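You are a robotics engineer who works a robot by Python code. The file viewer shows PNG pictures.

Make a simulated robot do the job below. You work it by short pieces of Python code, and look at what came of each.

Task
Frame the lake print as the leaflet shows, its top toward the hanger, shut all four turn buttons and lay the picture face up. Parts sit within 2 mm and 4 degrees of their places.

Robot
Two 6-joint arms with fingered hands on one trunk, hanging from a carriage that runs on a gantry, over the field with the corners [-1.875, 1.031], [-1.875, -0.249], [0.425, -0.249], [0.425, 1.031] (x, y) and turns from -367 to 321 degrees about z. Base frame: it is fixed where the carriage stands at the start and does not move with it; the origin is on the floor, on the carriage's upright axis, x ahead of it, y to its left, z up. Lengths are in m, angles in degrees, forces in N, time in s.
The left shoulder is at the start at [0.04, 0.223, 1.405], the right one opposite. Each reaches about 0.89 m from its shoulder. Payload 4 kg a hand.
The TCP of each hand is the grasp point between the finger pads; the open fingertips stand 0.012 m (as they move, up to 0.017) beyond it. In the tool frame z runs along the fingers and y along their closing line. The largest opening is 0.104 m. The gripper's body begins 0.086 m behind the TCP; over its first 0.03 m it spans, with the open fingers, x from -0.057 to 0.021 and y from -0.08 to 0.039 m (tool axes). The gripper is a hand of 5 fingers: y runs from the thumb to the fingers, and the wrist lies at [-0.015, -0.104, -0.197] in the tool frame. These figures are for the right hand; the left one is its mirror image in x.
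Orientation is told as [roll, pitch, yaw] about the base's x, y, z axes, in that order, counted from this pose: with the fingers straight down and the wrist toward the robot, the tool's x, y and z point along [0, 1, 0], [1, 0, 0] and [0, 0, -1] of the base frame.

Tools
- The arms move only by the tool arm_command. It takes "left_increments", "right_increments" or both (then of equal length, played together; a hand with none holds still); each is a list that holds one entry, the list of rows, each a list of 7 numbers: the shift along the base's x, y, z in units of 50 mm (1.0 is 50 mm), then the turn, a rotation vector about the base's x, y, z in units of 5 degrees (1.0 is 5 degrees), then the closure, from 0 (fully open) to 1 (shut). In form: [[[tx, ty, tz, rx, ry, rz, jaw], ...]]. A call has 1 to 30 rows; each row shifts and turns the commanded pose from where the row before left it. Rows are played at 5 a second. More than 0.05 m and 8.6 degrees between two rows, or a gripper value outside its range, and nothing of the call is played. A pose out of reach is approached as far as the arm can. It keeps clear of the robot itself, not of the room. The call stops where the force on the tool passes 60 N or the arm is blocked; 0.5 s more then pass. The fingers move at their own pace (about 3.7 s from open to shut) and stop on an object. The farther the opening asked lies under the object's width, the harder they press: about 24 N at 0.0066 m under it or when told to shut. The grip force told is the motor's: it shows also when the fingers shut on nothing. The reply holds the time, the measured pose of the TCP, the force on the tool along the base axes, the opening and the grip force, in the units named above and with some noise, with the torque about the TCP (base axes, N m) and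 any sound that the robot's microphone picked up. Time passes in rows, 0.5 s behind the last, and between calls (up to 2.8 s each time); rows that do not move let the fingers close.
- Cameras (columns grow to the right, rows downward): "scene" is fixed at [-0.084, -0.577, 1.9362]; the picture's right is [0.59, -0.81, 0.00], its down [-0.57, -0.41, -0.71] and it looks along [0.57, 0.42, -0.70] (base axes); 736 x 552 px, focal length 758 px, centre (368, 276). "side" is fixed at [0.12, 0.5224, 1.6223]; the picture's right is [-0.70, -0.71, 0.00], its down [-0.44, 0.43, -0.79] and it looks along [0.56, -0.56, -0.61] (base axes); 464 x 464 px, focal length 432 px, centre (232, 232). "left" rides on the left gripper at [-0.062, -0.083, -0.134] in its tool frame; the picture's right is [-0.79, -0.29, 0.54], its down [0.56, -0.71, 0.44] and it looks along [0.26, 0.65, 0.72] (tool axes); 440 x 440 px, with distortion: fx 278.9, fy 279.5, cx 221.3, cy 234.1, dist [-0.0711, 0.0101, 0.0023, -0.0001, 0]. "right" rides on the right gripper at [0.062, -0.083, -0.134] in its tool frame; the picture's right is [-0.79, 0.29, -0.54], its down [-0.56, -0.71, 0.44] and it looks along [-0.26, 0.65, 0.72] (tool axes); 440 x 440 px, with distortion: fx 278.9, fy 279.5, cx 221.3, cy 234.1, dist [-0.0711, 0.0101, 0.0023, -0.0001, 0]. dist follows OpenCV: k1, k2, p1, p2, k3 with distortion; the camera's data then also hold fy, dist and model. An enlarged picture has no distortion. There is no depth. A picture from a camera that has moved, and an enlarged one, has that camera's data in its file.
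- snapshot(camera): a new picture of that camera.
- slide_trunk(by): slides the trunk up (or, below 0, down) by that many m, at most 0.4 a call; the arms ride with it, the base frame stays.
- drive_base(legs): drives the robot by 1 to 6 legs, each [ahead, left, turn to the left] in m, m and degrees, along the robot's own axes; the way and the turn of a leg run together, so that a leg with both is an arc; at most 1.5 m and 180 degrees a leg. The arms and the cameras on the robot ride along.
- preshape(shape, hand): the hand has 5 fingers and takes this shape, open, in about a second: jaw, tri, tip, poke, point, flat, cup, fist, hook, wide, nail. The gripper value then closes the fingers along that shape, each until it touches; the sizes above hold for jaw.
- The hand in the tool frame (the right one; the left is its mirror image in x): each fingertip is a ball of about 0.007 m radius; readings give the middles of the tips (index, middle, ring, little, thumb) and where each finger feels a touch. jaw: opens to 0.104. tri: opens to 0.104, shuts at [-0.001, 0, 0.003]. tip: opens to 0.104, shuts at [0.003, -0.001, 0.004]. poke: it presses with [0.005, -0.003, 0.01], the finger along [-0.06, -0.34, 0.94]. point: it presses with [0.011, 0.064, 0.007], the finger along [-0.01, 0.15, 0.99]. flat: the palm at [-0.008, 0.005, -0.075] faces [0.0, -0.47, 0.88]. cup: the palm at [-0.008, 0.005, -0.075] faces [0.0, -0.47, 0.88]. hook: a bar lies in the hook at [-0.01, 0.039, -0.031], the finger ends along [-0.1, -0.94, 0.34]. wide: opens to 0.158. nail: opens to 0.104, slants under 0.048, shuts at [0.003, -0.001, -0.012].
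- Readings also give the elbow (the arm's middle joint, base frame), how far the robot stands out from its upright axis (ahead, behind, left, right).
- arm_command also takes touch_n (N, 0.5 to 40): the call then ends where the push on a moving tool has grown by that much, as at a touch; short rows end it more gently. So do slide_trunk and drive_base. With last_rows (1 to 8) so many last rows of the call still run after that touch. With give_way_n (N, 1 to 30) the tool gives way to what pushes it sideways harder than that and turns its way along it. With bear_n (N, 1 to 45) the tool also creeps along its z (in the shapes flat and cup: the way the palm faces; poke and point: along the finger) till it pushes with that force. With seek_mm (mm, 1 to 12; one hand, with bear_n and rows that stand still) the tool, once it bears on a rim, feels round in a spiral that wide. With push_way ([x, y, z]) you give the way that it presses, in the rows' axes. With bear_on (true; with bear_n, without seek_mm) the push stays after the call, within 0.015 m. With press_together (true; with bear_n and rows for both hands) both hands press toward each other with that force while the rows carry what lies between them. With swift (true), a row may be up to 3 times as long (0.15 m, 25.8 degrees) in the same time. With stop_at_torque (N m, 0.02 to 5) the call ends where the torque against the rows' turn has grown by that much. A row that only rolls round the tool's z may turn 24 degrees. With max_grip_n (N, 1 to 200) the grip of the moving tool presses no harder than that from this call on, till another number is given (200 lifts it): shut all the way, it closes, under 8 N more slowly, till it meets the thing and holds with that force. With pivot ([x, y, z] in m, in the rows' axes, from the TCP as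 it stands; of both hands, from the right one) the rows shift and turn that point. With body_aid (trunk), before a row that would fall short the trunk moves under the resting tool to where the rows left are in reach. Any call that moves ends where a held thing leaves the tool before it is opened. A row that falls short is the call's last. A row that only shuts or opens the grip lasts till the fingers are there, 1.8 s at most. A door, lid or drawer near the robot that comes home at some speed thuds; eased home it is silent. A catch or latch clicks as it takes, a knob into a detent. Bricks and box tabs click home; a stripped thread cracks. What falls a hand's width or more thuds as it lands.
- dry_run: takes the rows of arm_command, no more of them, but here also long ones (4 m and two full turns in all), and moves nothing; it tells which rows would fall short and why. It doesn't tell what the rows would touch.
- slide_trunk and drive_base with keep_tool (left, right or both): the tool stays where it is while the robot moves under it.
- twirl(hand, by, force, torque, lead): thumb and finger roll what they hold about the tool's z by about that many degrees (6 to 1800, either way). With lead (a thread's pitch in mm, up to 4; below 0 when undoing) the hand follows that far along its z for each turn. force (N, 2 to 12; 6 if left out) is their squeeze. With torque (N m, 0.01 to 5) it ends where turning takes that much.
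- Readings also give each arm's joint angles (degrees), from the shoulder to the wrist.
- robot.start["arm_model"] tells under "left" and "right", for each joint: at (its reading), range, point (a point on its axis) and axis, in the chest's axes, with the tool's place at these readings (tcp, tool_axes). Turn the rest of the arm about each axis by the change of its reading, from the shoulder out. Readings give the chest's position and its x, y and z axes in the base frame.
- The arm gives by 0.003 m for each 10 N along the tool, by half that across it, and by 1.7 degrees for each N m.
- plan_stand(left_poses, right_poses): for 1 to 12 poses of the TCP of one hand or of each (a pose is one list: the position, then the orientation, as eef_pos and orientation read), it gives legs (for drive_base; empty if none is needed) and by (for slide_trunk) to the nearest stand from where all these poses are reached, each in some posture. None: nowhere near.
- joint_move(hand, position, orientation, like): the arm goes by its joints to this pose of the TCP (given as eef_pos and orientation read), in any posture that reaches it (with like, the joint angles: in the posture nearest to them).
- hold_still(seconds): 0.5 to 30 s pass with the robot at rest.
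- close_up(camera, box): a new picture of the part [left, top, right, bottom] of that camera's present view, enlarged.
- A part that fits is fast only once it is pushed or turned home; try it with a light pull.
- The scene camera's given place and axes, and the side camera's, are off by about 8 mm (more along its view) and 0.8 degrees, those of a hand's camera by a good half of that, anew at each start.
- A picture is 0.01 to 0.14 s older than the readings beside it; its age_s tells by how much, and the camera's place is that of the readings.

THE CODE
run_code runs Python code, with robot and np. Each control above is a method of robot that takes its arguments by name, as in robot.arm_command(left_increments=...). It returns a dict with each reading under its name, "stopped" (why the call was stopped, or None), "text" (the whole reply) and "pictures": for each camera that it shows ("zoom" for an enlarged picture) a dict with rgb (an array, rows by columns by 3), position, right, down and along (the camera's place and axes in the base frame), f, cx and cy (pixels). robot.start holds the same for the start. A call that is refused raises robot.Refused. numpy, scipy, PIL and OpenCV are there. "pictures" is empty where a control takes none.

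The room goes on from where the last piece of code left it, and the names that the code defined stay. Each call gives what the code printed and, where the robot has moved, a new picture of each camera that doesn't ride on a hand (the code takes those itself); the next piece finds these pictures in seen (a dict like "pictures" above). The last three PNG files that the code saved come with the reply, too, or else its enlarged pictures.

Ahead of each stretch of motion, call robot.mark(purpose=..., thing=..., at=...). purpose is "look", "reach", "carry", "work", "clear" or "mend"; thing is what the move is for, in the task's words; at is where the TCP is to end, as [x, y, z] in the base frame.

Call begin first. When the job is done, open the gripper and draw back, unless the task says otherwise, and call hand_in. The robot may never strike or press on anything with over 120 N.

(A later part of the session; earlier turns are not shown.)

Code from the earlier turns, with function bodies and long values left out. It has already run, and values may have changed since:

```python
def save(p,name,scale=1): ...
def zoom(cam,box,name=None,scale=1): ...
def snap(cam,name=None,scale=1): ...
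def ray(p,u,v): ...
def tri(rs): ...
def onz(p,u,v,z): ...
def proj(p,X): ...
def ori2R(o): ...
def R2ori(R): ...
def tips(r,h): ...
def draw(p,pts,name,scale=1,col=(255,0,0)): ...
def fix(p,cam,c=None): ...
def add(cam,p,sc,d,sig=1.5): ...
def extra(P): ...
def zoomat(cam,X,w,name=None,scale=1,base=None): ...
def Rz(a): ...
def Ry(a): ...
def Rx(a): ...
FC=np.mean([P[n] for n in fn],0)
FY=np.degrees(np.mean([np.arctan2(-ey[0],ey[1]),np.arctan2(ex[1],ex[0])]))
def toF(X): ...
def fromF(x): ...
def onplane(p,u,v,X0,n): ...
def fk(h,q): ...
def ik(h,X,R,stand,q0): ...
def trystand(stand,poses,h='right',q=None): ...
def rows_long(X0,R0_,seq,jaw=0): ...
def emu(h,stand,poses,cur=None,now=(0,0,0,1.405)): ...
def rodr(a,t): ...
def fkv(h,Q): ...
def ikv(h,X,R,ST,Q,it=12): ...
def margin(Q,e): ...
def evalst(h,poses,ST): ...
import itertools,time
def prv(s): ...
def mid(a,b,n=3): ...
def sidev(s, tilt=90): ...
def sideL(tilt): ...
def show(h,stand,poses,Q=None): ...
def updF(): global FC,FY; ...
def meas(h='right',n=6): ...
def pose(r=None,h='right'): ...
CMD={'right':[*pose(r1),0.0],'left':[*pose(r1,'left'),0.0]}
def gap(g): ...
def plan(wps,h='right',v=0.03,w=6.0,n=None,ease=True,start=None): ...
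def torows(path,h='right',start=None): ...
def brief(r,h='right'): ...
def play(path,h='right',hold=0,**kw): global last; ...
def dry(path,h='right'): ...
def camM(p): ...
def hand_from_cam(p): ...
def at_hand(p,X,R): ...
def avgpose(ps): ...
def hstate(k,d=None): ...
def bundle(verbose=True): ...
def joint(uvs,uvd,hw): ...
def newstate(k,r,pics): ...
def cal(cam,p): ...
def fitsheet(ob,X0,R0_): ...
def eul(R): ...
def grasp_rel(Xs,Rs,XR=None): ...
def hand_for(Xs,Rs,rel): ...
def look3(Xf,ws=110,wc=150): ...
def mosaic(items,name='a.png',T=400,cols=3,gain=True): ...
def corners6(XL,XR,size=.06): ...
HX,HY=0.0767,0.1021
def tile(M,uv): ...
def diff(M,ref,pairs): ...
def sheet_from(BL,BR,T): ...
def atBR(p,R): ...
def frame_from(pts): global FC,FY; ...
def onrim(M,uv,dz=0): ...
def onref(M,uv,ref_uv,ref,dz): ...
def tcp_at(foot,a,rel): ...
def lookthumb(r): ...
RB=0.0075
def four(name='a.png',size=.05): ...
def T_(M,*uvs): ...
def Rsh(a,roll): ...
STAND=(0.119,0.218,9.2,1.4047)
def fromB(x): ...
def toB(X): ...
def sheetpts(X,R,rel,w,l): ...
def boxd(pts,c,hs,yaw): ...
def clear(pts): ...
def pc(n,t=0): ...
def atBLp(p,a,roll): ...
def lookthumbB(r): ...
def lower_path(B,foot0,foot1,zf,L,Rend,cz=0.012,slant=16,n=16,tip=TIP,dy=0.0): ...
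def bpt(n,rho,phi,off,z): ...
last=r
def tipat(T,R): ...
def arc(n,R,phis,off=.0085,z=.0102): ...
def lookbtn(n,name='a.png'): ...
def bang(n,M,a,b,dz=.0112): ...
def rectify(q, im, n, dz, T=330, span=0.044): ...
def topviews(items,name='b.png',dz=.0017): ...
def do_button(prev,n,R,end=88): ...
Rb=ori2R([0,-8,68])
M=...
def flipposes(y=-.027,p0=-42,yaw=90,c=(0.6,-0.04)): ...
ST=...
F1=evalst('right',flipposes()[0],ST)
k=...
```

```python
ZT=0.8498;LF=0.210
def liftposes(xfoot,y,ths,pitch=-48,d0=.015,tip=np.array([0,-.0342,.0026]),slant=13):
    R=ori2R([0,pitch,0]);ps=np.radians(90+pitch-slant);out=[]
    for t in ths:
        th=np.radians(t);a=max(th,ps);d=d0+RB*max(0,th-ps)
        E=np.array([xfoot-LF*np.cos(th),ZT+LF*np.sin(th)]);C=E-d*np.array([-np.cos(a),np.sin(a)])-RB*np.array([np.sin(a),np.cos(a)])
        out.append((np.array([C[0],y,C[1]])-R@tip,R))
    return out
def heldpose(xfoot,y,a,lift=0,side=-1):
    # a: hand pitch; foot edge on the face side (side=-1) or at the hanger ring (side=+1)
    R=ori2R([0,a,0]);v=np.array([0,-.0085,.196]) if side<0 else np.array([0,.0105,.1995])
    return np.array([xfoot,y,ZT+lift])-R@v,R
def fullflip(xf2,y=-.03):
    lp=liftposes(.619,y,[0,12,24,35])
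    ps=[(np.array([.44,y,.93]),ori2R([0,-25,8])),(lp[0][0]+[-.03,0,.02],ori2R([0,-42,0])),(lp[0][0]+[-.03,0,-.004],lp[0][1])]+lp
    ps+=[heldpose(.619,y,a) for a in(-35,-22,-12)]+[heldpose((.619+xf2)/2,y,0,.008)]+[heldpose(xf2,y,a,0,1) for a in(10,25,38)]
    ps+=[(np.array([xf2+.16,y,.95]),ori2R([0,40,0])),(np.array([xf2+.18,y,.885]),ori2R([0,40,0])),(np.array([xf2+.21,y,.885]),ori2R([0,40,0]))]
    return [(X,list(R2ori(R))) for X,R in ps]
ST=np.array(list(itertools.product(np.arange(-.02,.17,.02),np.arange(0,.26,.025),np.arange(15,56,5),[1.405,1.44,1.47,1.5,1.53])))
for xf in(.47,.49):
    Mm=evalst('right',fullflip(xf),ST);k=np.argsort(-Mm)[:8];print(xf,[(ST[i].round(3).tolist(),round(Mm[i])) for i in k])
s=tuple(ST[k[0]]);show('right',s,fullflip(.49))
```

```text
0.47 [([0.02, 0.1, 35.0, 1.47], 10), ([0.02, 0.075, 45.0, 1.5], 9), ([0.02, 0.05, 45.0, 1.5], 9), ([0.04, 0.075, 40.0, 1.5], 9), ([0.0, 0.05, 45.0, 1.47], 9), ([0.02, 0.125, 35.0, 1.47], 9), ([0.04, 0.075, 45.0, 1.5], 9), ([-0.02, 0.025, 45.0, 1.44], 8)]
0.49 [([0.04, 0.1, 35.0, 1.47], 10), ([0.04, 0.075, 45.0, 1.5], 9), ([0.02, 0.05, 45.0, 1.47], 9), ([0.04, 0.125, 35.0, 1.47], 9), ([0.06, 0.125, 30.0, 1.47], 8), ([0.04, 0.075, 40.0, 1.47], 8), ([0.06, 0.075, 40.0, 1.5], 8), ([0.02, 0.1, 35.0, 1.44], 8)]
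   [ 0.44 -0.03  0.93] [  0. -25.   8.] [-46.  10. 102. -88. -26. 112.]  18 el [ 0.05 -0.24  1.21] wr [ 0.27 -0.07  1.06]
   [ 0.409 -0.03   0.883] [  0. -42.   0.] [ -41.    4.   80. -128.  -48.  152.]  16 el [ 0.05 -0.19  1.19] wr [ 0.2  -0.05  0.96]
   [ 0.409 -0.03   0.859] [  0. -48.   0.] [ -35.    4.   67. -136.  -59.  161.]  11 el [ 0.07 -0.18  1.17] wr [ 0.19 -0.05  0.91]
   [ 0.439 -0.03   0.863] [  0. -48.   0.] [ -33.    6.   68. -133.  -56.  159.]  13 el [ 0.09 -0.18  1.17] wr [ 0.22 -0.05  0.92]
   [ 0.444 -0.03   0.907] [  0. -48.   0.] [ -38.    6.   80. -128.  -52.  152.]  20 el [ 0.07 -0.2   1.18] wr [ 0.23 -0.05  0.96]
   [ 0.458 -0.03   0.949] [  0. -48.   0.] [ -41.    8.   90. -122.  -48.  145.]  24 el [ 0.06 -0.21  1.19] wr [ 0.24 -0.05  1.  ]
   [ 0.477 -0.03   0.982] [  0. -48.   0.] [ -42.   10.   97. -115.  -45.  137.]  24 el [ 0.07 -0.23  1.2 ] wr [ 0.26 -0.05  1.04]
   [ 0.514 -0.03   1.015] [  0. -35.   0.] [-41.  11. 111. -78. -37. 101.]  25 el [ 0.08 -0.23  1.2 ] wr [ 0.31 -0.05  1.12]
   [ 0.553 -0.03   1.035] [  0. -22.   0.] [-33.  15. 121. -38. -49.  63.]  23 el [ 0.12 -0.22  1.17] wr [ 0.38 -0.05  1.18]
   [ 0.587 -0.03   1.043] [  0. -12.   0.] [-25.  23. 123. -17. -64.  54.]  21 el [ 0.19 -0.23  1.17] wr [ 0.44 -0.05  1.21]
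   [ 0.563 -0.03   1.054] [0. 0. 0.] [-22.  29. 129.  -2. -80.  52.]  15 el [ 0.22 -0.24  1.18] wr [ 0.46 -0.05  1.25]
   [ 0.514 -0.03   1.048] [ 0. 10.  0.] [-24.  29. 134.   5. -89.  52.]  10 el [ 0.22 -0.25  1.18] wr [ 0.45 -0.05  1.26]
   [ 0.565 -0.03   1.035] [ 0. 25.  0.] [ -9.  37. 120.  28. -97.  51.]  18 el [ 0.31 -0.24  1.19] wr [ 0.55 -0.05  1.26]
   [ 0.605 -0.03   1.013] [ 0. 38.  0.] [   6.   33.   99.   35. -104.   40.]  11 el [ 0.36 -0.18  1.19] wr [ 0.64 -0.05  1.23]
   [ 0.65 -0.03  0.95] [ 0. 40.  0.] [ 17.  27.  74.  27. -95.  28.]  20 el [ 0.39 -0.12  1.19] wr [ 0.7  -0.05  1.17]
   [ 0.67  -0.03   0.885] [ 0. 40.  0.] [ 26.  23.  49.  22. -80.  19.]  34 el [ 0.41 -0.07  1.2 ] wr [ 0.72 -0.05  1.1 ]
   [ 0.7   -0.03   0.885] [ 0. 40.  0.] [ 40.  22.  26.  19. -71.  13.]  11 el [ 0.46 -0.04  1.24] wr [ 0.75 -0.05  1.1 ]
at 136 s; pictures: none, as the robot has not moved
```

```python
S2=(0.045,0.10,35,1.47)
print(emu('right',S2,[([.5,.0,.98],[0,-10,40])]+fullflip(.485),cur=last,now=STAND)['text'].split('\n')[0])
Rd=ori2R([0,-12,25]);Rp=CMD['right'][1]
Td=np.array([FC[0]-0.048,FC[1]+0.012,FC[2]-0.0008+0.007])
robot.mark(purpose='reach',thing='framed picture',at=tipat(Td,Rd)[0].tolist())
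path=plan([(*tipat(bpt('left',.016,90,.0125,.014),Rp),None,.005),(*tipat(bpt('left',.024,90,.018,.026),ori2R([0,-8,64])),None,.012),(*tipat(Td+[0,0,.012],Rd),None,.018)],ease=False)
print(dry(path+[(*tipat(Td+[-.063,0,0],Rd),0.0)]));r=play(path)
topviews([(c,n) for c in('side','scene') for n in('near','right','far','left')])
```

```text
every row is in reach
every row is in reach
t 138.4 stop None pos [0.5309, -0.0233, 0.8872] ori [0.2, -12.1, 25.2] F [-0.3, -0.6, 0.3] M [0.02, 0.04, 0.0] gap 0.0 grip 0.2 q [-27.1, 19.0, 0.0, 117.5, 25.5, -40.5, -11.2]
    right joints allow a turn about the tool's z of [90.0, -120.0]
   err mm [ 0.3  0.8 -1. ]
at 138 s; pictures: scene, side, b.png
```

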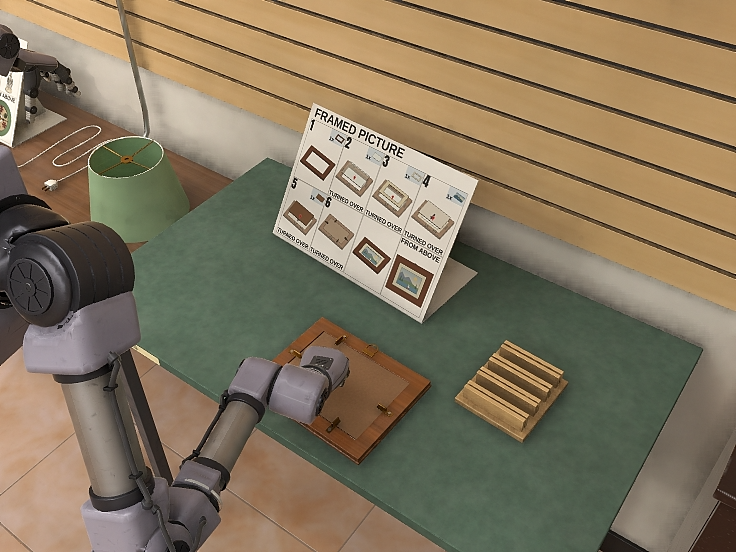

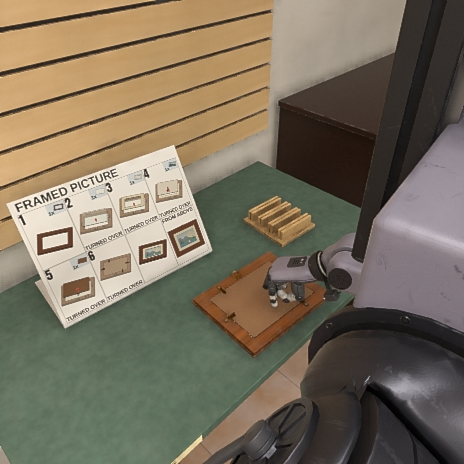

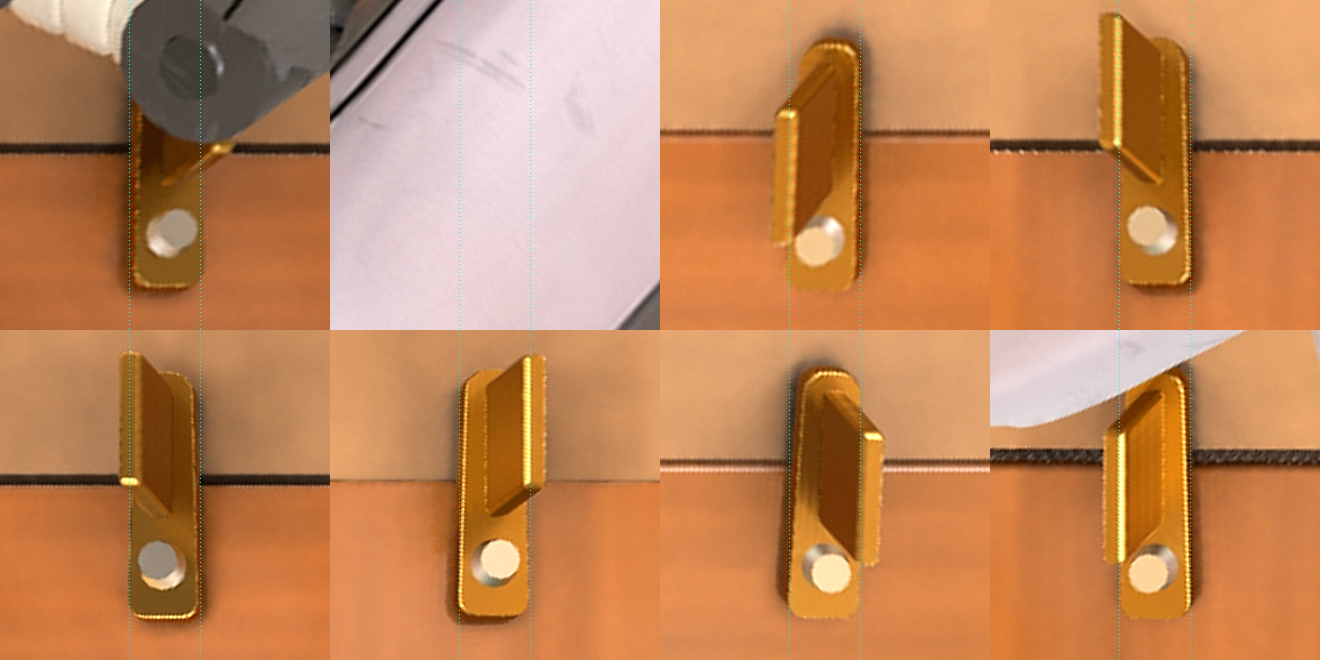

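```python
r=play(plan([(*tipat(Td+[0,0,.003],Rd),None,.005),(*tipat(Td+[0,0,-.004],Rd),None,.002)],ease=False),touch_n=3.5)
print(r['stopped'],tips(r,'right')[0])
X0,Rh,j=CMD['right']
robot.mark(purpose='work',thing='framed picture',at=(X0+[-.064,0,0]).tolist())
path=[(X0,Rh,0.0)]*2+plan([(X0+[-.064,0,0],None)],v=.006)
r=play(path,bear_n=7,push_way=[0,0,-1]);r33=r
CMD['right'][0],CMD['right'][1]=pose(r)
FCo=FC.copy();FC=FC+[-.063,0,0]
M=four(size=.05)
```

```text
t 140.0 stop stopped in row 6 (right hand): the force on the tool changed by as much as was asked; the commanded pose now lies on the row's line, as far along as the tool got pos [0.5322, -0.023, 0.8759] ori [0.2, -12.0, 25.2] F [-0.4, 0.8, 0.9] M [-0.02, 0.0, 0.01] gap 0.0 grip 0.1 q [-26.6, 18.2, 0.0, 115.4, 26.3, -39.3, -13.2]
    right_touch [[0.0104, 0.0015, 0.0113], None, None, None, None]
    right joints allow a turn about the tool's z of [100.0, -120.0]
    stopped in row 6 (right hand) the force on the tool changed by as much as was asked; the commanded pose now lies on the row's line, as far along as the tool got
   err mm [0. 0. 0.]
stopped in row 6 (right hand): the force on the tool changed by as much as was asked; the commanded pose now lies on the row's line, as far along as the tool got [ 0.5292 -0.0181  0.8723]
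t 143.5 stop None pos [0.471, -0.0228, 0.8761] ori [0.2, -12.7, 25.1] F [3.4, 1.1, 4.9] M [0.01, -0.02, -0.03] gap 0.0 grip 0.0 q [-37.5, 17.7, 0.0, 120.7, 23.9, -33.1, -12.6]
    right_touch [[0.0078, -0.0034, 0.0088], None, None, None, None]
    right joints allow a turn about the tool's z of [60.0, -120.0]
   err mm [2.8 0.2 0.2]
at 144 s; pictures: scene, side, a.png
```

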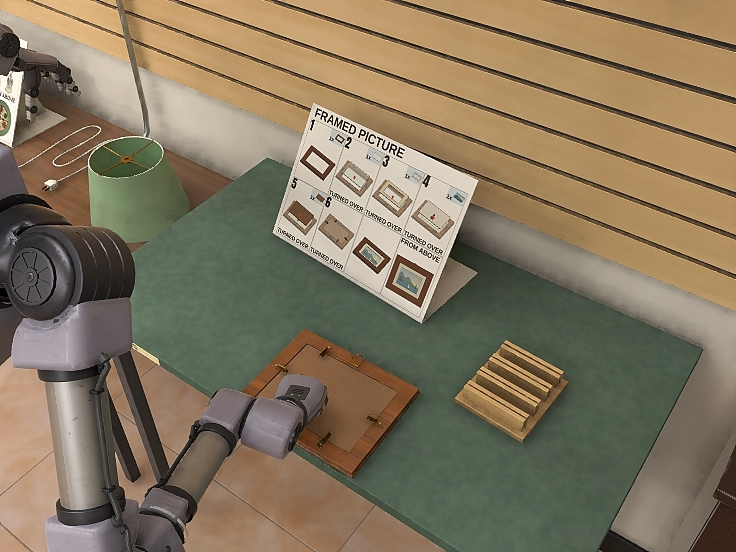

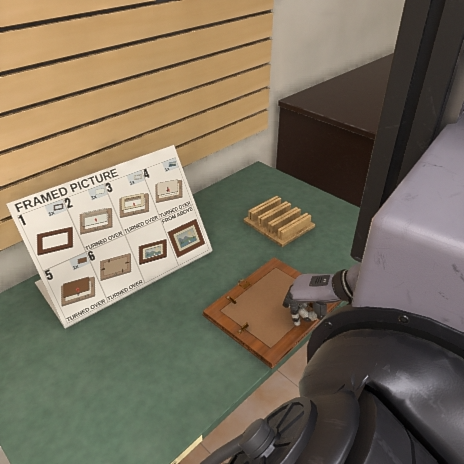

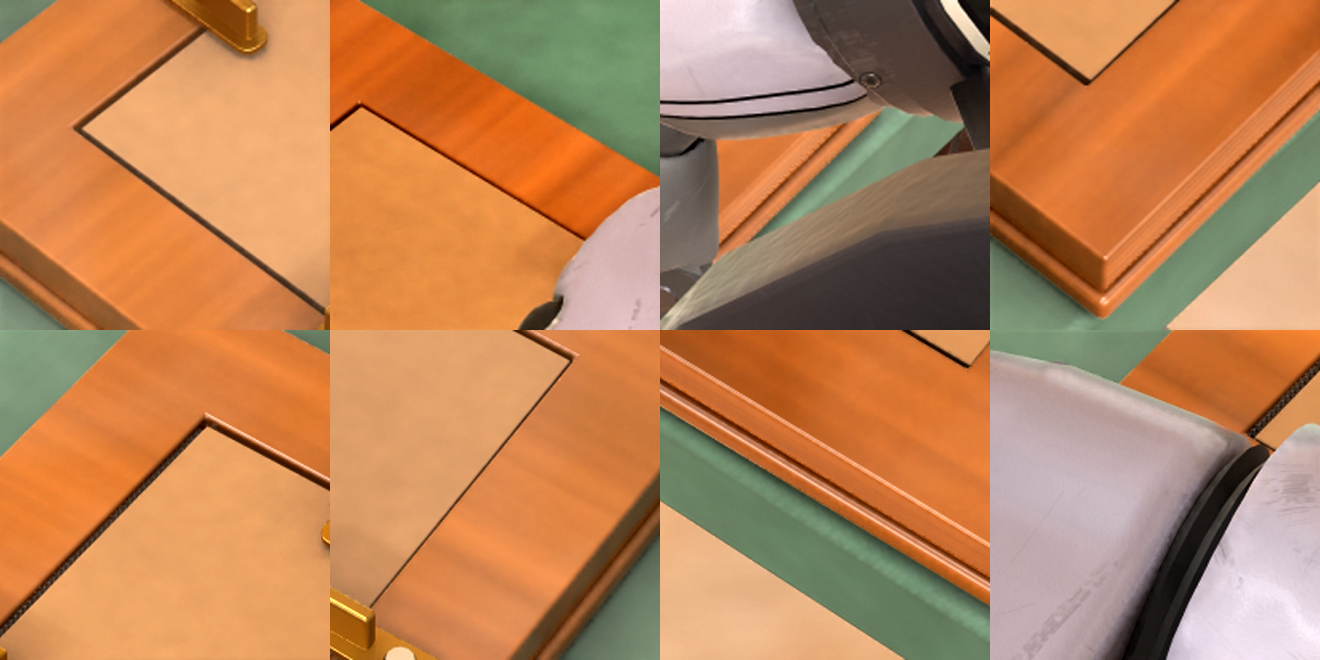

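```python
frame_from([([HX,HY],onrim(M,(72,128))),([HX,-HY],onrim(M,(360,101))),([-HX,HY],onrim(M,(1089,86))),([HX,HY],onrim(M,(205,414))),([HX,-HY],onrim(M,(578,355))),([-HX,-HY],onrim(M,(968,369)))])
T=tips(r33,'right')[0];print(T,toF(T),r33['right_fingertips'][0],[l for l in r33['text'].split('\n') if 'bear' in l or 'push' in l])
```

```text
frame [ 0.5416 -0.0303  0.8668] 1.3534241752283114 [[-0.1, 0.3], [0.1, -0.7], [-0.4, 0.1], [0.4, 0.8], [0.4, -0.4], [-0.5, -0.0]]
[ 0.4644 -0.0205  0.874 ] [-0.0769  0.0117  0.0072] [0.0049, -0.0053, 0.001] []
at 144 s; pictures: none, as the robot has not moved
```

```python
X0,Rh,j=CMD['right']
robot.mark(purpose='work',thing='framed picture',at=(X0+[-.027,.005,0]).tolist())
r=play(plan([(X0+[-.027,.005,0],None)],v=.005),bear_n=8.5,push_way=[0,0,-1]);r34=r
CMD['right'][0],CMD['right'][1]=pose(r)
FC=FC+[-.027,.003,0]
M=four(size=.05)
print(tips(r,'right')[0],r['right_fingertips'][0])
```

```text
t 145.7 stop None pos [0.4437, -0.0189, 0.874] ori [0.0, -12.6, 25.0] F [5.4, -1.2, 9.5] M [0.02, 0.05, -0.02] gap 0.0 grip 0.0 q [-41.6, 15.6, 0.0, 122.6, 22.6, -31.3, -14.0]
    right_touch [[0.0075, -0.0061, 0.0078], None, None, None, None]
    right joints allow a turn about the tool's z of [50.0, -120.0]
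   err mm [-0.3 -1.1 -2.1]
[ 0.4352 -0.0176  0.8726] [0.0048, -0.0073, -0.0002]
at 146 s; pictures: scene, side, a.png
```

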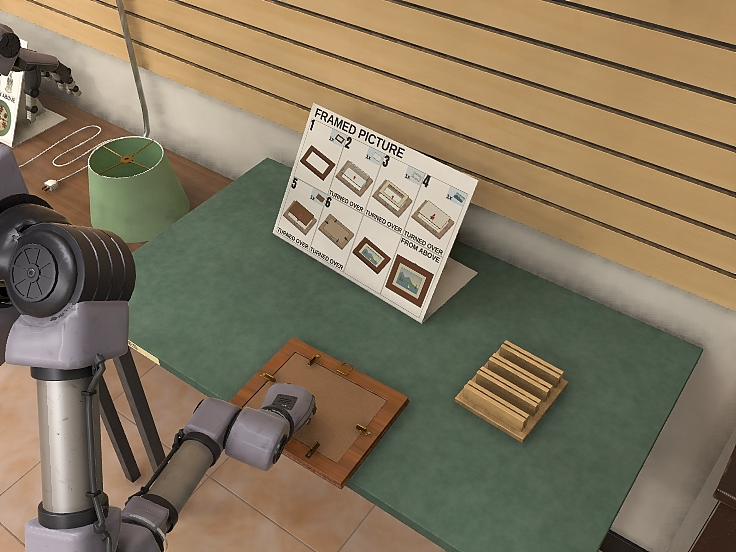

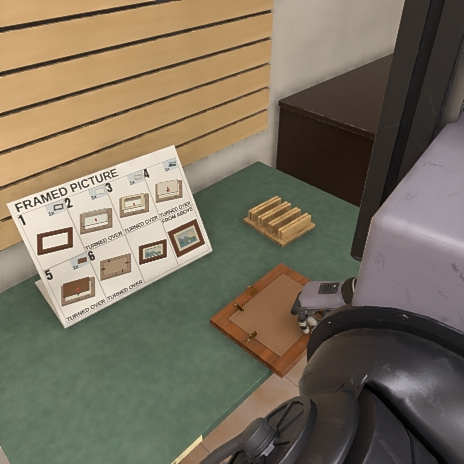

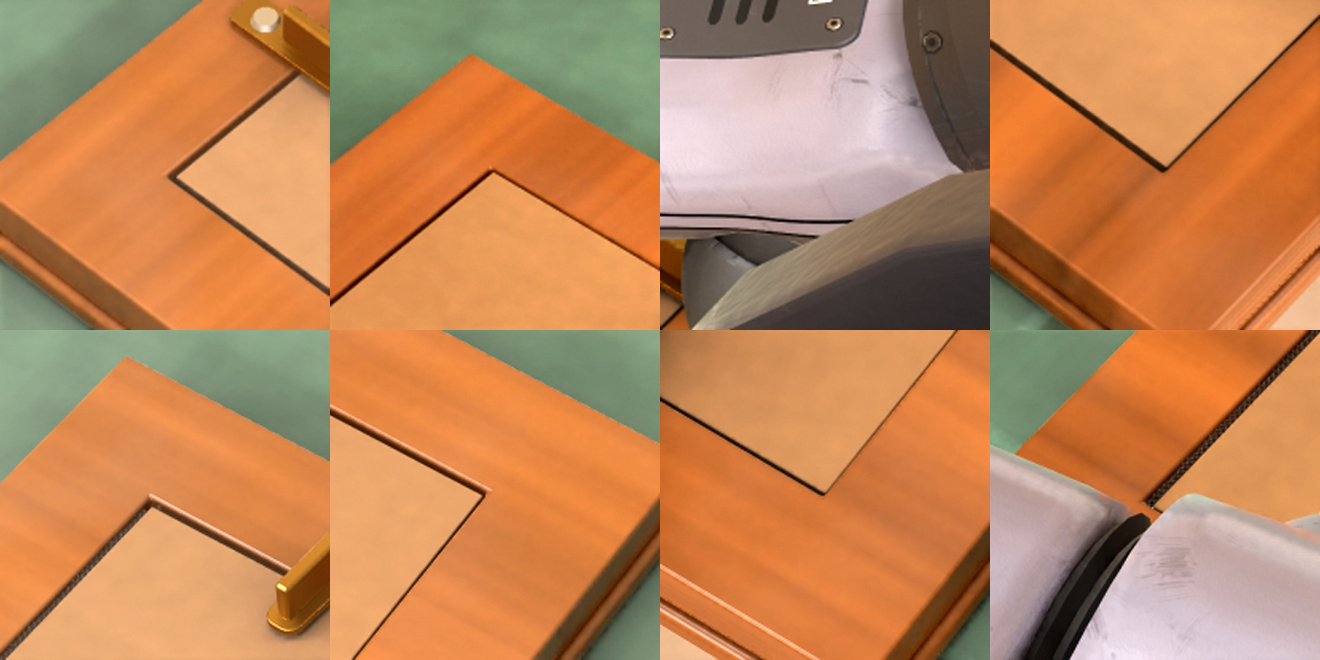

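```python
frame_from([([HX,HY],onrim(M,(167,176))),([HX,-HY],onrim(M,(492,168))),([-HX,HY],onrim(M,(1166,174))),([HX,HY],onrim(M,(150,495))),([HX,-HY],onrim(M,(490,491))),([-HX,-HY],onrim(M,(824,497)))])
robot.mark(purpose='reach',thing='framed picture',at=[0.437,-0.03,0.86])
r=robot.slide_trunk(by=0.065);last=r;brief(r)
assert not r['stopped'] and r['right_eef_pos'][2]>0.93
r=robot.drive_base(legs=[[-0.114,-0.082,25.8]]);last=r;brief(r)
print(r['robot x, y, heading'],r['chest position'],r['left_eef_pos'])
r=robot.preshape(shape='tri',hand='right');last=r;brief(r);r35=r
h=snap('right','c.png',2)
CMD['right']=[*avgpose([pose(r),hand_from_cam(h)]),0.0]
M=four(size=.05)
```

```text
frame [ 0.5135 -0.0265  0.8668] 1.9530549982115968 [[0.0, 0.0], [-0.0, -0.4], [-0.5, 0.1], [0.6, 0.8], [0.4, -0.4], [-0.4, -0.2]]
t 147.0 stop None pos [0.4388, -0.018, 0.9349] ori [0.1, -12.1, 25.1] F [-0.2, -0.4, -0.2] M [-0.02, 0.01, 0.0] gap 0.0 grip 0.1 q [-41.7, 15.5, 0.0, 122.1, 22.9, -31.2, -14.5]
t 148.9 stop None pos [0.4353, 0.0233, 0.9339] ori [0.0, -12.1, 50.2] F [-0.6, -0.4, 0.1] M [-0.01, -0.01, 0.0] gap 0.0 grip 0.0 q [-41.8, 15.5, 0.0, 122.2, 22.8, -31.3, -14.4]
[0.0419, 0.1014, 34.4] [0.0444, 0.0992, 1.4699] [0.2926, 0.7849, 1.2089]
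t 149.8 stop None pos [0.4352, 0.0233, 0.9339] ori [0.0, -12.1, 50.2] F [-0.3, -0.7, -0.9] M [0.01, 0.0, -0.01] gap 0.0933 grip 0.0 q [-41.8, 15.5, 0.0, 122.2, 22.8, -31.3, -14.4]
at 150 s; pictures: scene, side, c.png, a.png
```

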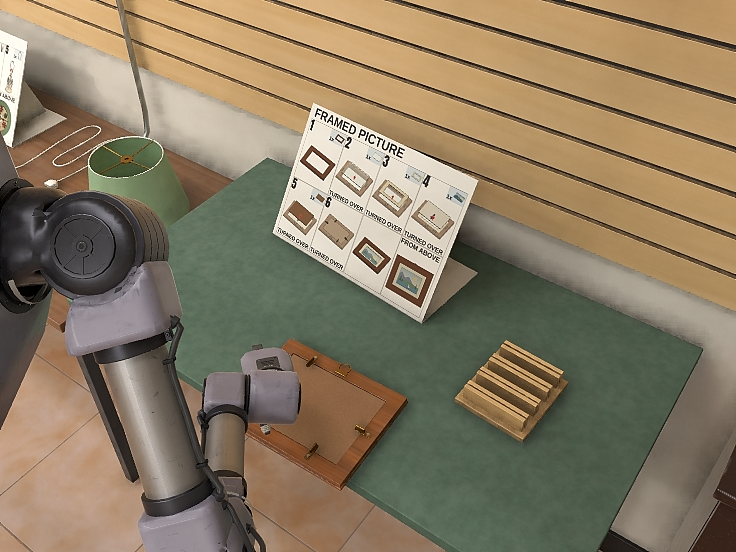

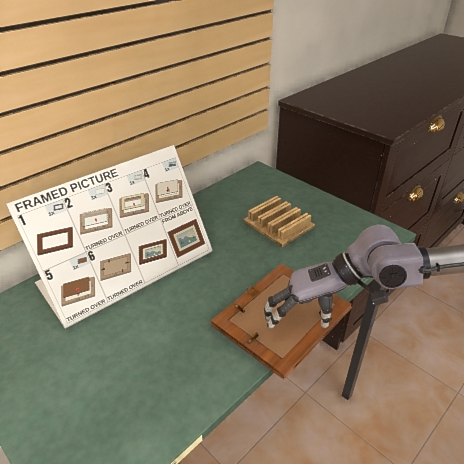

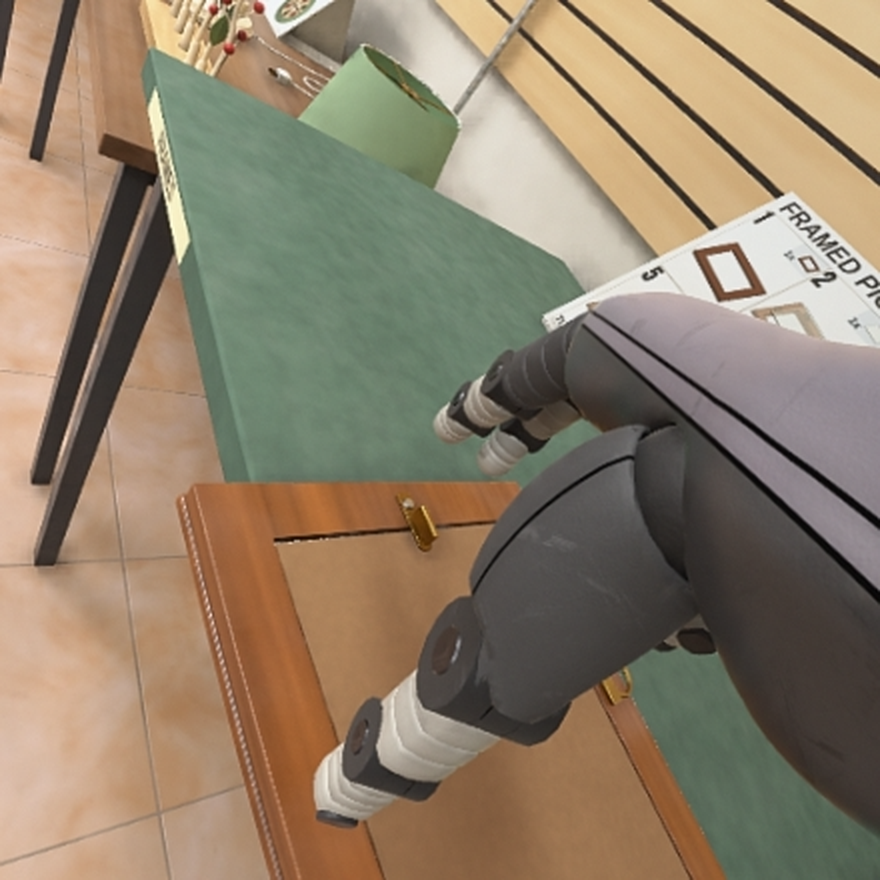

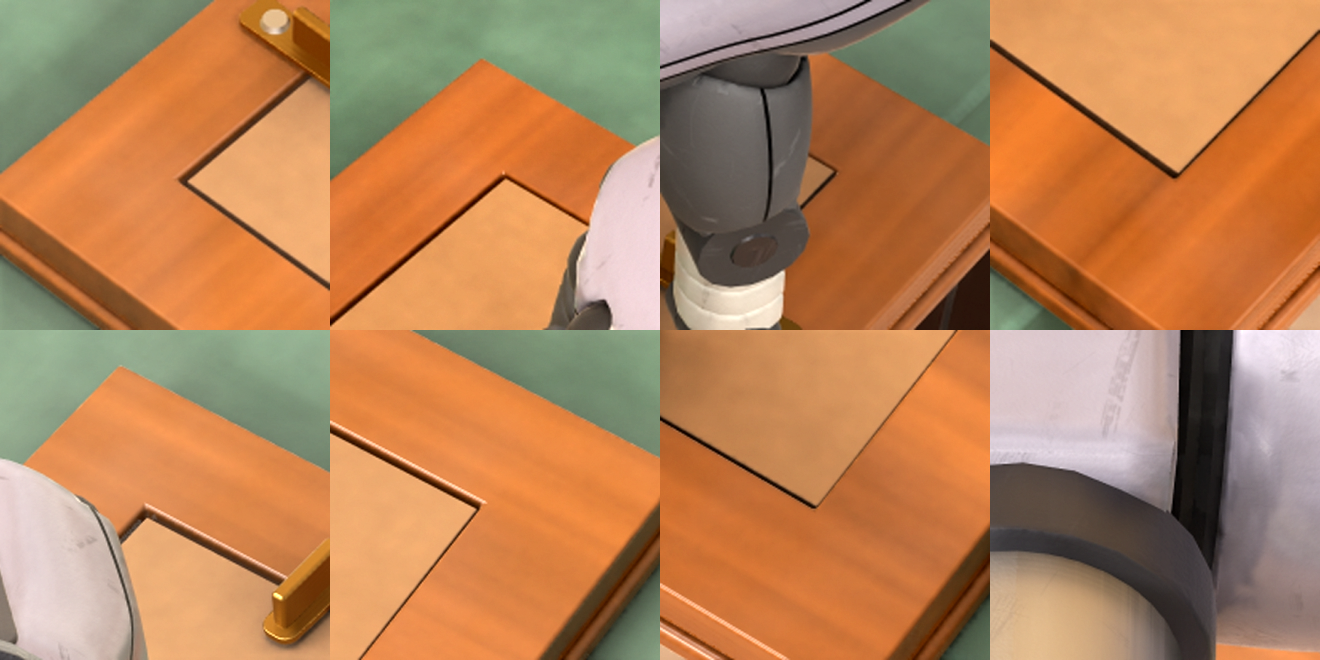

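```python
frame_from([([HX,HY],onrim(M,(177,180))),([HX,-HY],onrim(M,(503,173))),([-HX,-HY],onrim(M,(838,172))),([-HX,HY],onrim(M,(1176,179))),([HX,HY],onrim(M,(145,505))),([HX,-HY],onrim(M,(486,502))),([-HX,-HY],onrim(M,(818,509)))])
STAND=(0.0444,0.0992,34.4,1.47)
B=Rz(FY);O=np.array([FC[0],FC[1],0])
def W(p): return O+B@p[0],B@p[1]
lp=[W(p) for p in liftposes(.105,0,[0],d0=.016)]
X1,R1=lp[0];print(X1,R2ori(R1),X1+R1@[0,-.0342,.0026])
robot.mark(purpose='reach',thing='framed picture',at=X1.tolist())
path=plan([([0.415,-0.015,0.925],[0,-27,18],gap(.052)),(X1+B@[-.036,0,.02],B@ori2R([0,-44,0]),None,.012),(X1+B@[-.032,0,-.002],R1,None,.01),(X1+B@[0,0,-.004],R1,None,.007)],v=.02,w=4)
print(len(path),dry(path));show('right',STAND,[(p[0],p[1]) for p in path[::2]],[-42,15,122,23,-31,-14])
print([(toF(p[0]+p[1]@[0,-.036,.0026])*1000).round().tolist() for p in path[8::2]])
```

```text
frame [ 0.5098 -0.0262  0.8668] 2.4382950218600232 [[-0.0, 0.2], [-0.0, -0.2], [-0.4, 0.2], [-0.3, 0.1], [0.3, 0.7], [0.5, -0.6], [-0.2, -0.4]]
[ 0.4362 -0.0294  0.8626] [  0.     -48.       2.4383] [ 0.4153 -0.0302  0.8355]
24 right hand would fall short: row 7, 8, 9, 10, 11, 12, 13, 14, 15, 16, 17, 18, 20 (row 7: the arm can't take that pose from this posture; short by 0.006 m and 4.0 degrees; another posture of the arm reaches the last pose; with body_aid the robot looks for a place from which the rows are in reach)
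   [0.434 0.022 0.935] [ -0. -13.  49.] [-42.  14. 122.  21. -30. -14.]  22 el [ 0.09 -0.25  1.2 ] wr [ 0.35 -0.1   1.1 ]
   [0.431 0.013 0.934] [ -1. -15.  43.] [-44.  11. 120.  13. -23.  -7.]  15 el [ 0.06 -0.24  1.21] wr [ 0.33 -0.1   1.1 ]
   [0.426 0.004 0.933] [ -1. -19.  36.] [-46.   6. 117.  -3. -15.   7.]  7 el [ 0.04 -0.22  1.21] wr [ 0.3  -0.1   1.09]
   [ 0.422 -0.004  0.93 ] [ -1. -22.  29.] [-47.   3. 109. -32.  -5.  37.] err -99 el [ 0.02 -0.2   1.21] wr [ 0.28 -0.09  1.07]
   [ 0.418 -0.011  0.927] [ -0. -25.  22.] [-48.  -1. 108. -33.  -4.  37.] err -99 el [ 0.   -0.18  1.22] wr [ 0.26 -0.08  1.07]
   [ 0.413 -0.018  0.922] [ -0. -30.  16.] [-49.  -7. 112.  -7.  -1.   8.] err -99 el [-0.02 -0.16  1.22] wr [ 0.24 -0.07  1.06]
   [ 0.406 -0.025  0.909] [ -1. -35.  11.] [-49.   0. 114.  77.  24. -69.]  9 el [ 0.01 -0.2   1.22] wr [ 0.21 -0.07  1.01]
   [ 0.401 -0.03   0.892] [ -0. -41.   5.] [-45.  -7. 103.  51.  33. -46.]  -6 el [-0.   -0.15  1.21] wr [ 0.19 -0.06  0.97]
   [ 0.401 -0.031  0.872] [ -0. -46.   2.] [-40.  -9.  91.  42.  43. -37.]  -9 el [ 0.01 -0.13  1.19] wr [ 0.19 -0.05  0.94]
   [ 0.406 -0.031  0.86 ] [ -0. -48.   2.] [-37.  -8.  84.  38.  48. -33.]  -8 el [ 0.03 -0.13  1.18] wr [ 0.19 -0.05  0.91]
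   [ 0.418 -0.03   0.859] [ -0. -48.   2.] [-36.  -7.  84.  40.  47. -34.]  -6 el [ 0.03 -0.13  1.18] wr [ 0.2  -0.05  0.91]
   [ 0.433 -0.03   0.859] [ -0. -48.   2.] [-35.  -6.  84.  42.  46. -35.]  -4 el [ 0.04 -0.13  1.17] wr [ 0.22 -0.05  0.91]
[[-121.0, 8.0, 43.0], [-126.0, 5.0, 35.0], [-131.0, 1.0, 19.0], [-134.0, -1.0, -1.0], [-132.0, 0.0, -22.0], [-126.0, 0.0, -35.0], [-114.0, 0.0, -36.0], [-99.0, 0.0, -37.0]]
at 150 s; pictures: scene, side
```

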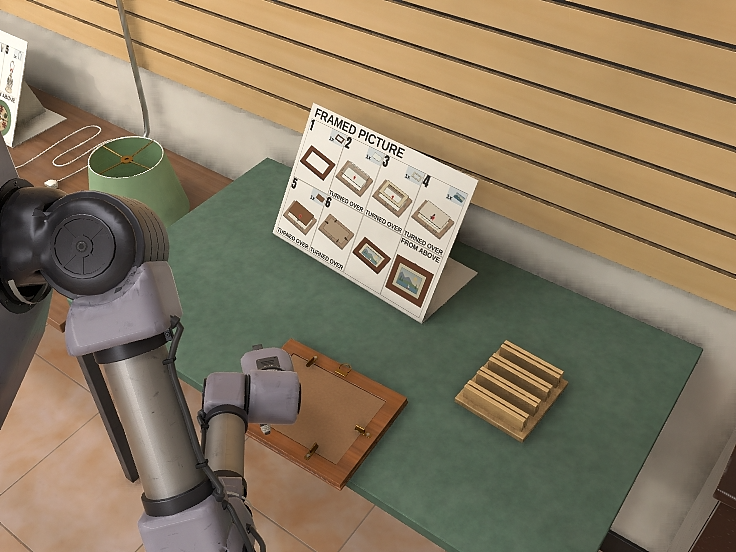

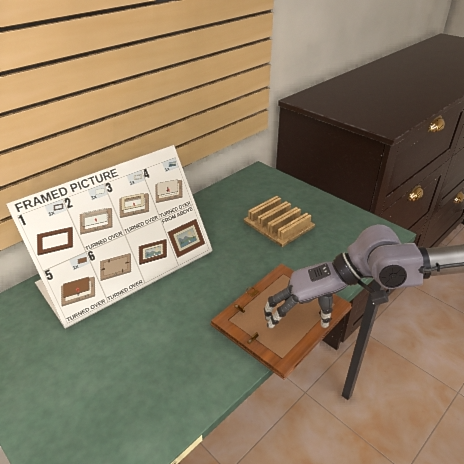

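```python
path=plan([([0.425,-0.010,0.928],[0,-13,12],gap(.052)),([0.412,-0.026,0.915],[0,-23,FY]),(X1+B@[-.034,0,.018],B@ori2R([0,-44,0]),None,.014),(X1+B@[-.029,0,-.002],R1,None,.012),(X1+B@[0,0,-.004],R1,None,.008)],v=.02,w=5.5)
d=dry(path);print(len(path),d);show('right',STAND,[(p[0],p[1]) for p in path[::2]],[-42,15,122,23,-31,-14])
print([(toF(p[0]+p[1]@[0,-.036,.0026])*1000).round().tolist() for p in path[8::2]])
assert d.startswith('every')
r=play(path,hold=1);r36=r
print([toF(t) for t in tips(r,'right')],r['right_fingertips'])
T=tips(r,'right')[4]
M=mosaic([('side',T+[0,0,.02],.16),('scene',T+[0,0,.02],.16),('right',T,.1)])
```

```text
21 every row is in reach
   [0.435 0.022 0.935] [  0. -12.  48.] [-42.  14. 122.  20. -31. -13.]  22 el [ 0.09 -0.24  1.2 ] wr [ 0.35 -0.1   1.11]
   [0.434 0.015 0.934] [ -0. -12.  39.] [-43.   8. 121.   7. -29.  -1.]  21 el [ 0.06 -0.22  1.2 ] wr [ 0.33 -0.09  1.1 ]
   [0.431 0.006 0.933] [ -0. -13.  28.] [-43.   3. 118. -11. -26.  17.]  14 el [ 0.04 -0.2   1.2 ] wr [ 0.31 -0.08  1.1 ]
   [ 0.427 -0.004  0.93 ] [ -0. -13.  18.] [-44.  -1. 114. -32. -25.  40.]  7 el [ 0.02 -0.18  1.2 ] wr [ 0.29 -0.06  1.1 ]
   [ 0.421 -0.016  0.925] [ -0. -17.   9.] [-46.   0. 107. -63. -23.  77.]  9 el [ 0.02 -0.19  1.21] wr [ 0.27 -0.05  1.08]
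   [ 0.411 -0.027  0.913] [  0. -25.   2.] [-47.   3.  99. -97. -29. 118.]  14 el [ 0.02 -0.21  1.21] wr [ 0.23 -0.05  1.05]
   [ 0.404 -0.03   0.896] [ -0. -35.   2.] [ -45.    5.   89. -122.  -39.  145.]  18 el [ 0.04 -0.21  1.21] wr [ 0.21 -0.05  1.  ]
   [ 0.403 -0.031  0.876] [ -0. -45.   2.] [ -40.    4.   75. -135.  -52.  158.]  14 el [ 0.06 -0.19  1.19] wr [ 0.19 -0.05  0.94]
   [ 0.41 -0.03  0.86] [ -0. -48.   2.] [ -35.    5.   67. -138.  -57.  162.]  10 el [ 0.07 -0.18  1.17] wr [ 0.19 -0.05  0.91]
   [ 0.425 -0.03   0.859] [ -0. -48.   2.] [ -34.    5.   67. -138.  -56.  162.]  10 el [ 0.08 -0.18  1.17] wr [ 0.21 -0.05  0.91]
   [ 0.436 -0.029  0.859] [ -0. -48.   2.] [ -33.    6.   67. -137.  -56.  162.]  10 el [ 0.09 -0.18  1.17] wr [ 0.22 -0.05  0.91]
[[-122.0, 10.0, 45.0], [-131.0, 4.0, 29.0], [-133.0, 1.0, 6.0], [-131.0, 0.0, -18.0], [-122.0, -0.0, -35.0], [-107.0, 0.0, -36.0], [-96.0, 0.0, -37.0]]
t 154.6 stop None pos [0.436, -0.0311, 0.8582] ori [0.0, -47.9, 2.3] F [1.2, 0.6, 0.0] M [0.02, 0.02, -0.03] gap 0.0518 grip 0.2 q [-33.0, 6.2, 0.0, 66.5, -136.6, -55.8, 161.8]
    right joints allow a turn about the tool's z of [30.0, -60.0]
   err mm [-0.2 -1.7 -0.4]
[array([-0.0488,  0.0071,  0.0129]), array([-0.0491, -0.0117,  0.0133]), array([-0.1194, -0.027 ,  0.0225]), array([-0.1262, -0.0435,  0.0252]), array([-0.095 , -0.0012, -0.036 ])] [[0.0089, 0.0328, 0.0043], [-0.0099, 0.0329, 0.0038], [-0.0254, -0.0074, -0.0545], [-0.0419, -0.0099, -0.0613], [0.0005, -0.0344, 0.0028]]
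at 155 s; pictures: scene, side, a.png
```

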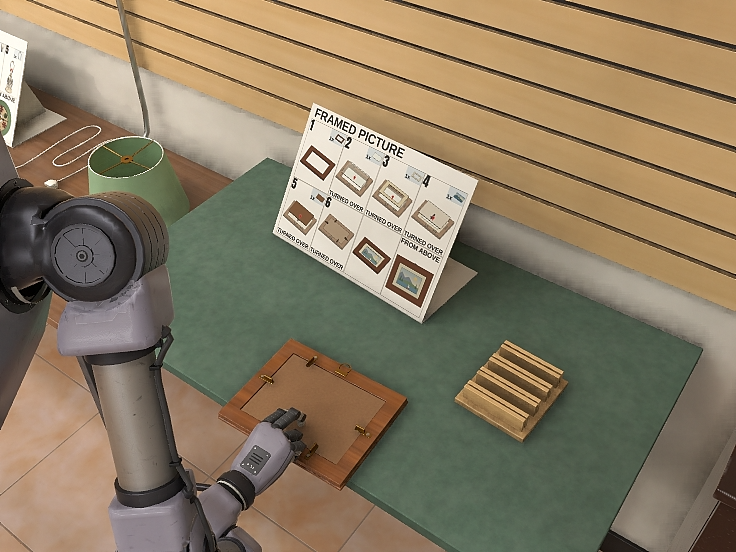

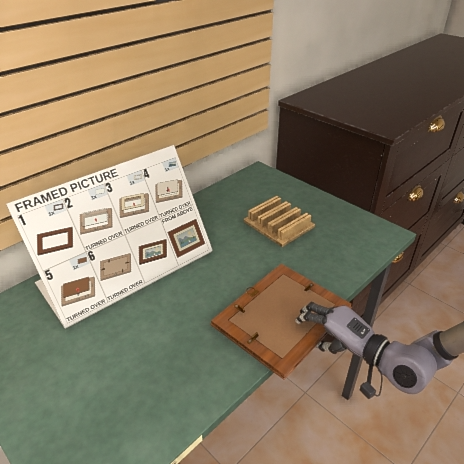

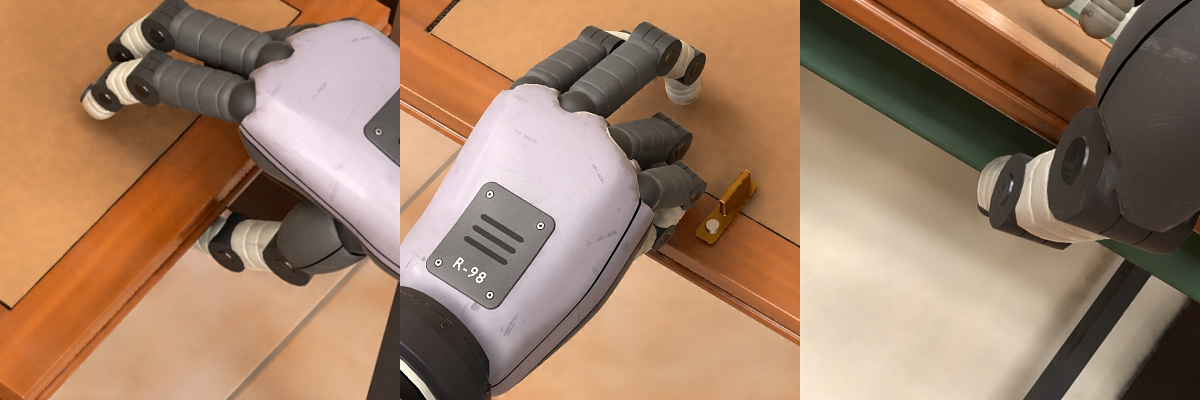

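```python
CMD['right'][0],CMD['right'][1]=avgpose([pose(r36),hand_from_cam(M[2]),CMD['right'][:2]])
ths=[0,1,2.7,5,8,11,14,17,20,23,26,29,31.5,33.3,34.3]
path=[(*W(p),gap(.052)) for p in liftposes(.105,0,ths,d0=.016)]
robot.mark(purpose='carry',thing='framed picture',at=[0.67,-0.03,0.885])
print(dry(path))
r=play(path,hold=2);r37=r
print([toF(t) for t in tips(r,'right')],r['right_fingertips'])
T=tips(r,'right')[4]
M=mosaic([('side',T+[0,0,.02],.16),('scene',T+[0,0,.02],.16),('right',T,.1)])
FPTS=np.array([[sx*.1035,sy*.129,0] for sx in(1,-1) for sy in(1,-1)]+[[sx*HX,sy*HY,0] for sx in(1,-1) for sy in(1,-1)])
Rf=B@Ry(34.3);Xf=fromF([.105,0,-.017])-Rf@[.105,0,-.017]
ka=zoomat('side',Xf,170);draw(fix(ka,'side'),Xf+FPTS@Rf.T,'b.png',2)
kb=zoomat('scene',Xf,240);draw(fix(kb,'scene'),Xf+FPTS@Rf.T,'c.png',1.5)
```

```text
every row is in reach
t 158.2 stop None pos [0.4707, -0.0285, 0.9782] ori [0.0, -47.9, 2.3] F [-1.0, 0.1, -2.4] M [0.03, -0.05, -0.07] gap 0.052 grip 0.1 q [-43.3, 10.3, 0.0, 96.5, -118.5, -44.2, 140.6]
    left_mean force [0.14, 0.07, 0.31]
    right_mean force [-0.26, 0.02, -2.4]
    right_touch [None, None, None, None, [0.0, -0.0283, 0.0016]]
    right joints allow a turn about the tool's z of [60.0, -90.0]
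   err mm [-1.2 -0.7 -1.5]
[array([-0.014 ,  0.0082,  0.1329]), array([-0.0143, -0.0106,  0.1333]), array([-0.0847, -0.0259,  0.1425]), array([-0.0914, -0.0424,  0.1452]), array([-0.0602, -0.0001,  0.084 ])] [[0.0089, 0.0328, 0.0043], [-0.0099, 0.0329, 0.0038], [-0.0254, -0.0074, -0.0545], [-0.0419, -0.0099, -0.0613], [0.0005, -0.0344, 0.0028]]
at 158 s; pictures: scene, side, a.png, b.png, c.png
```

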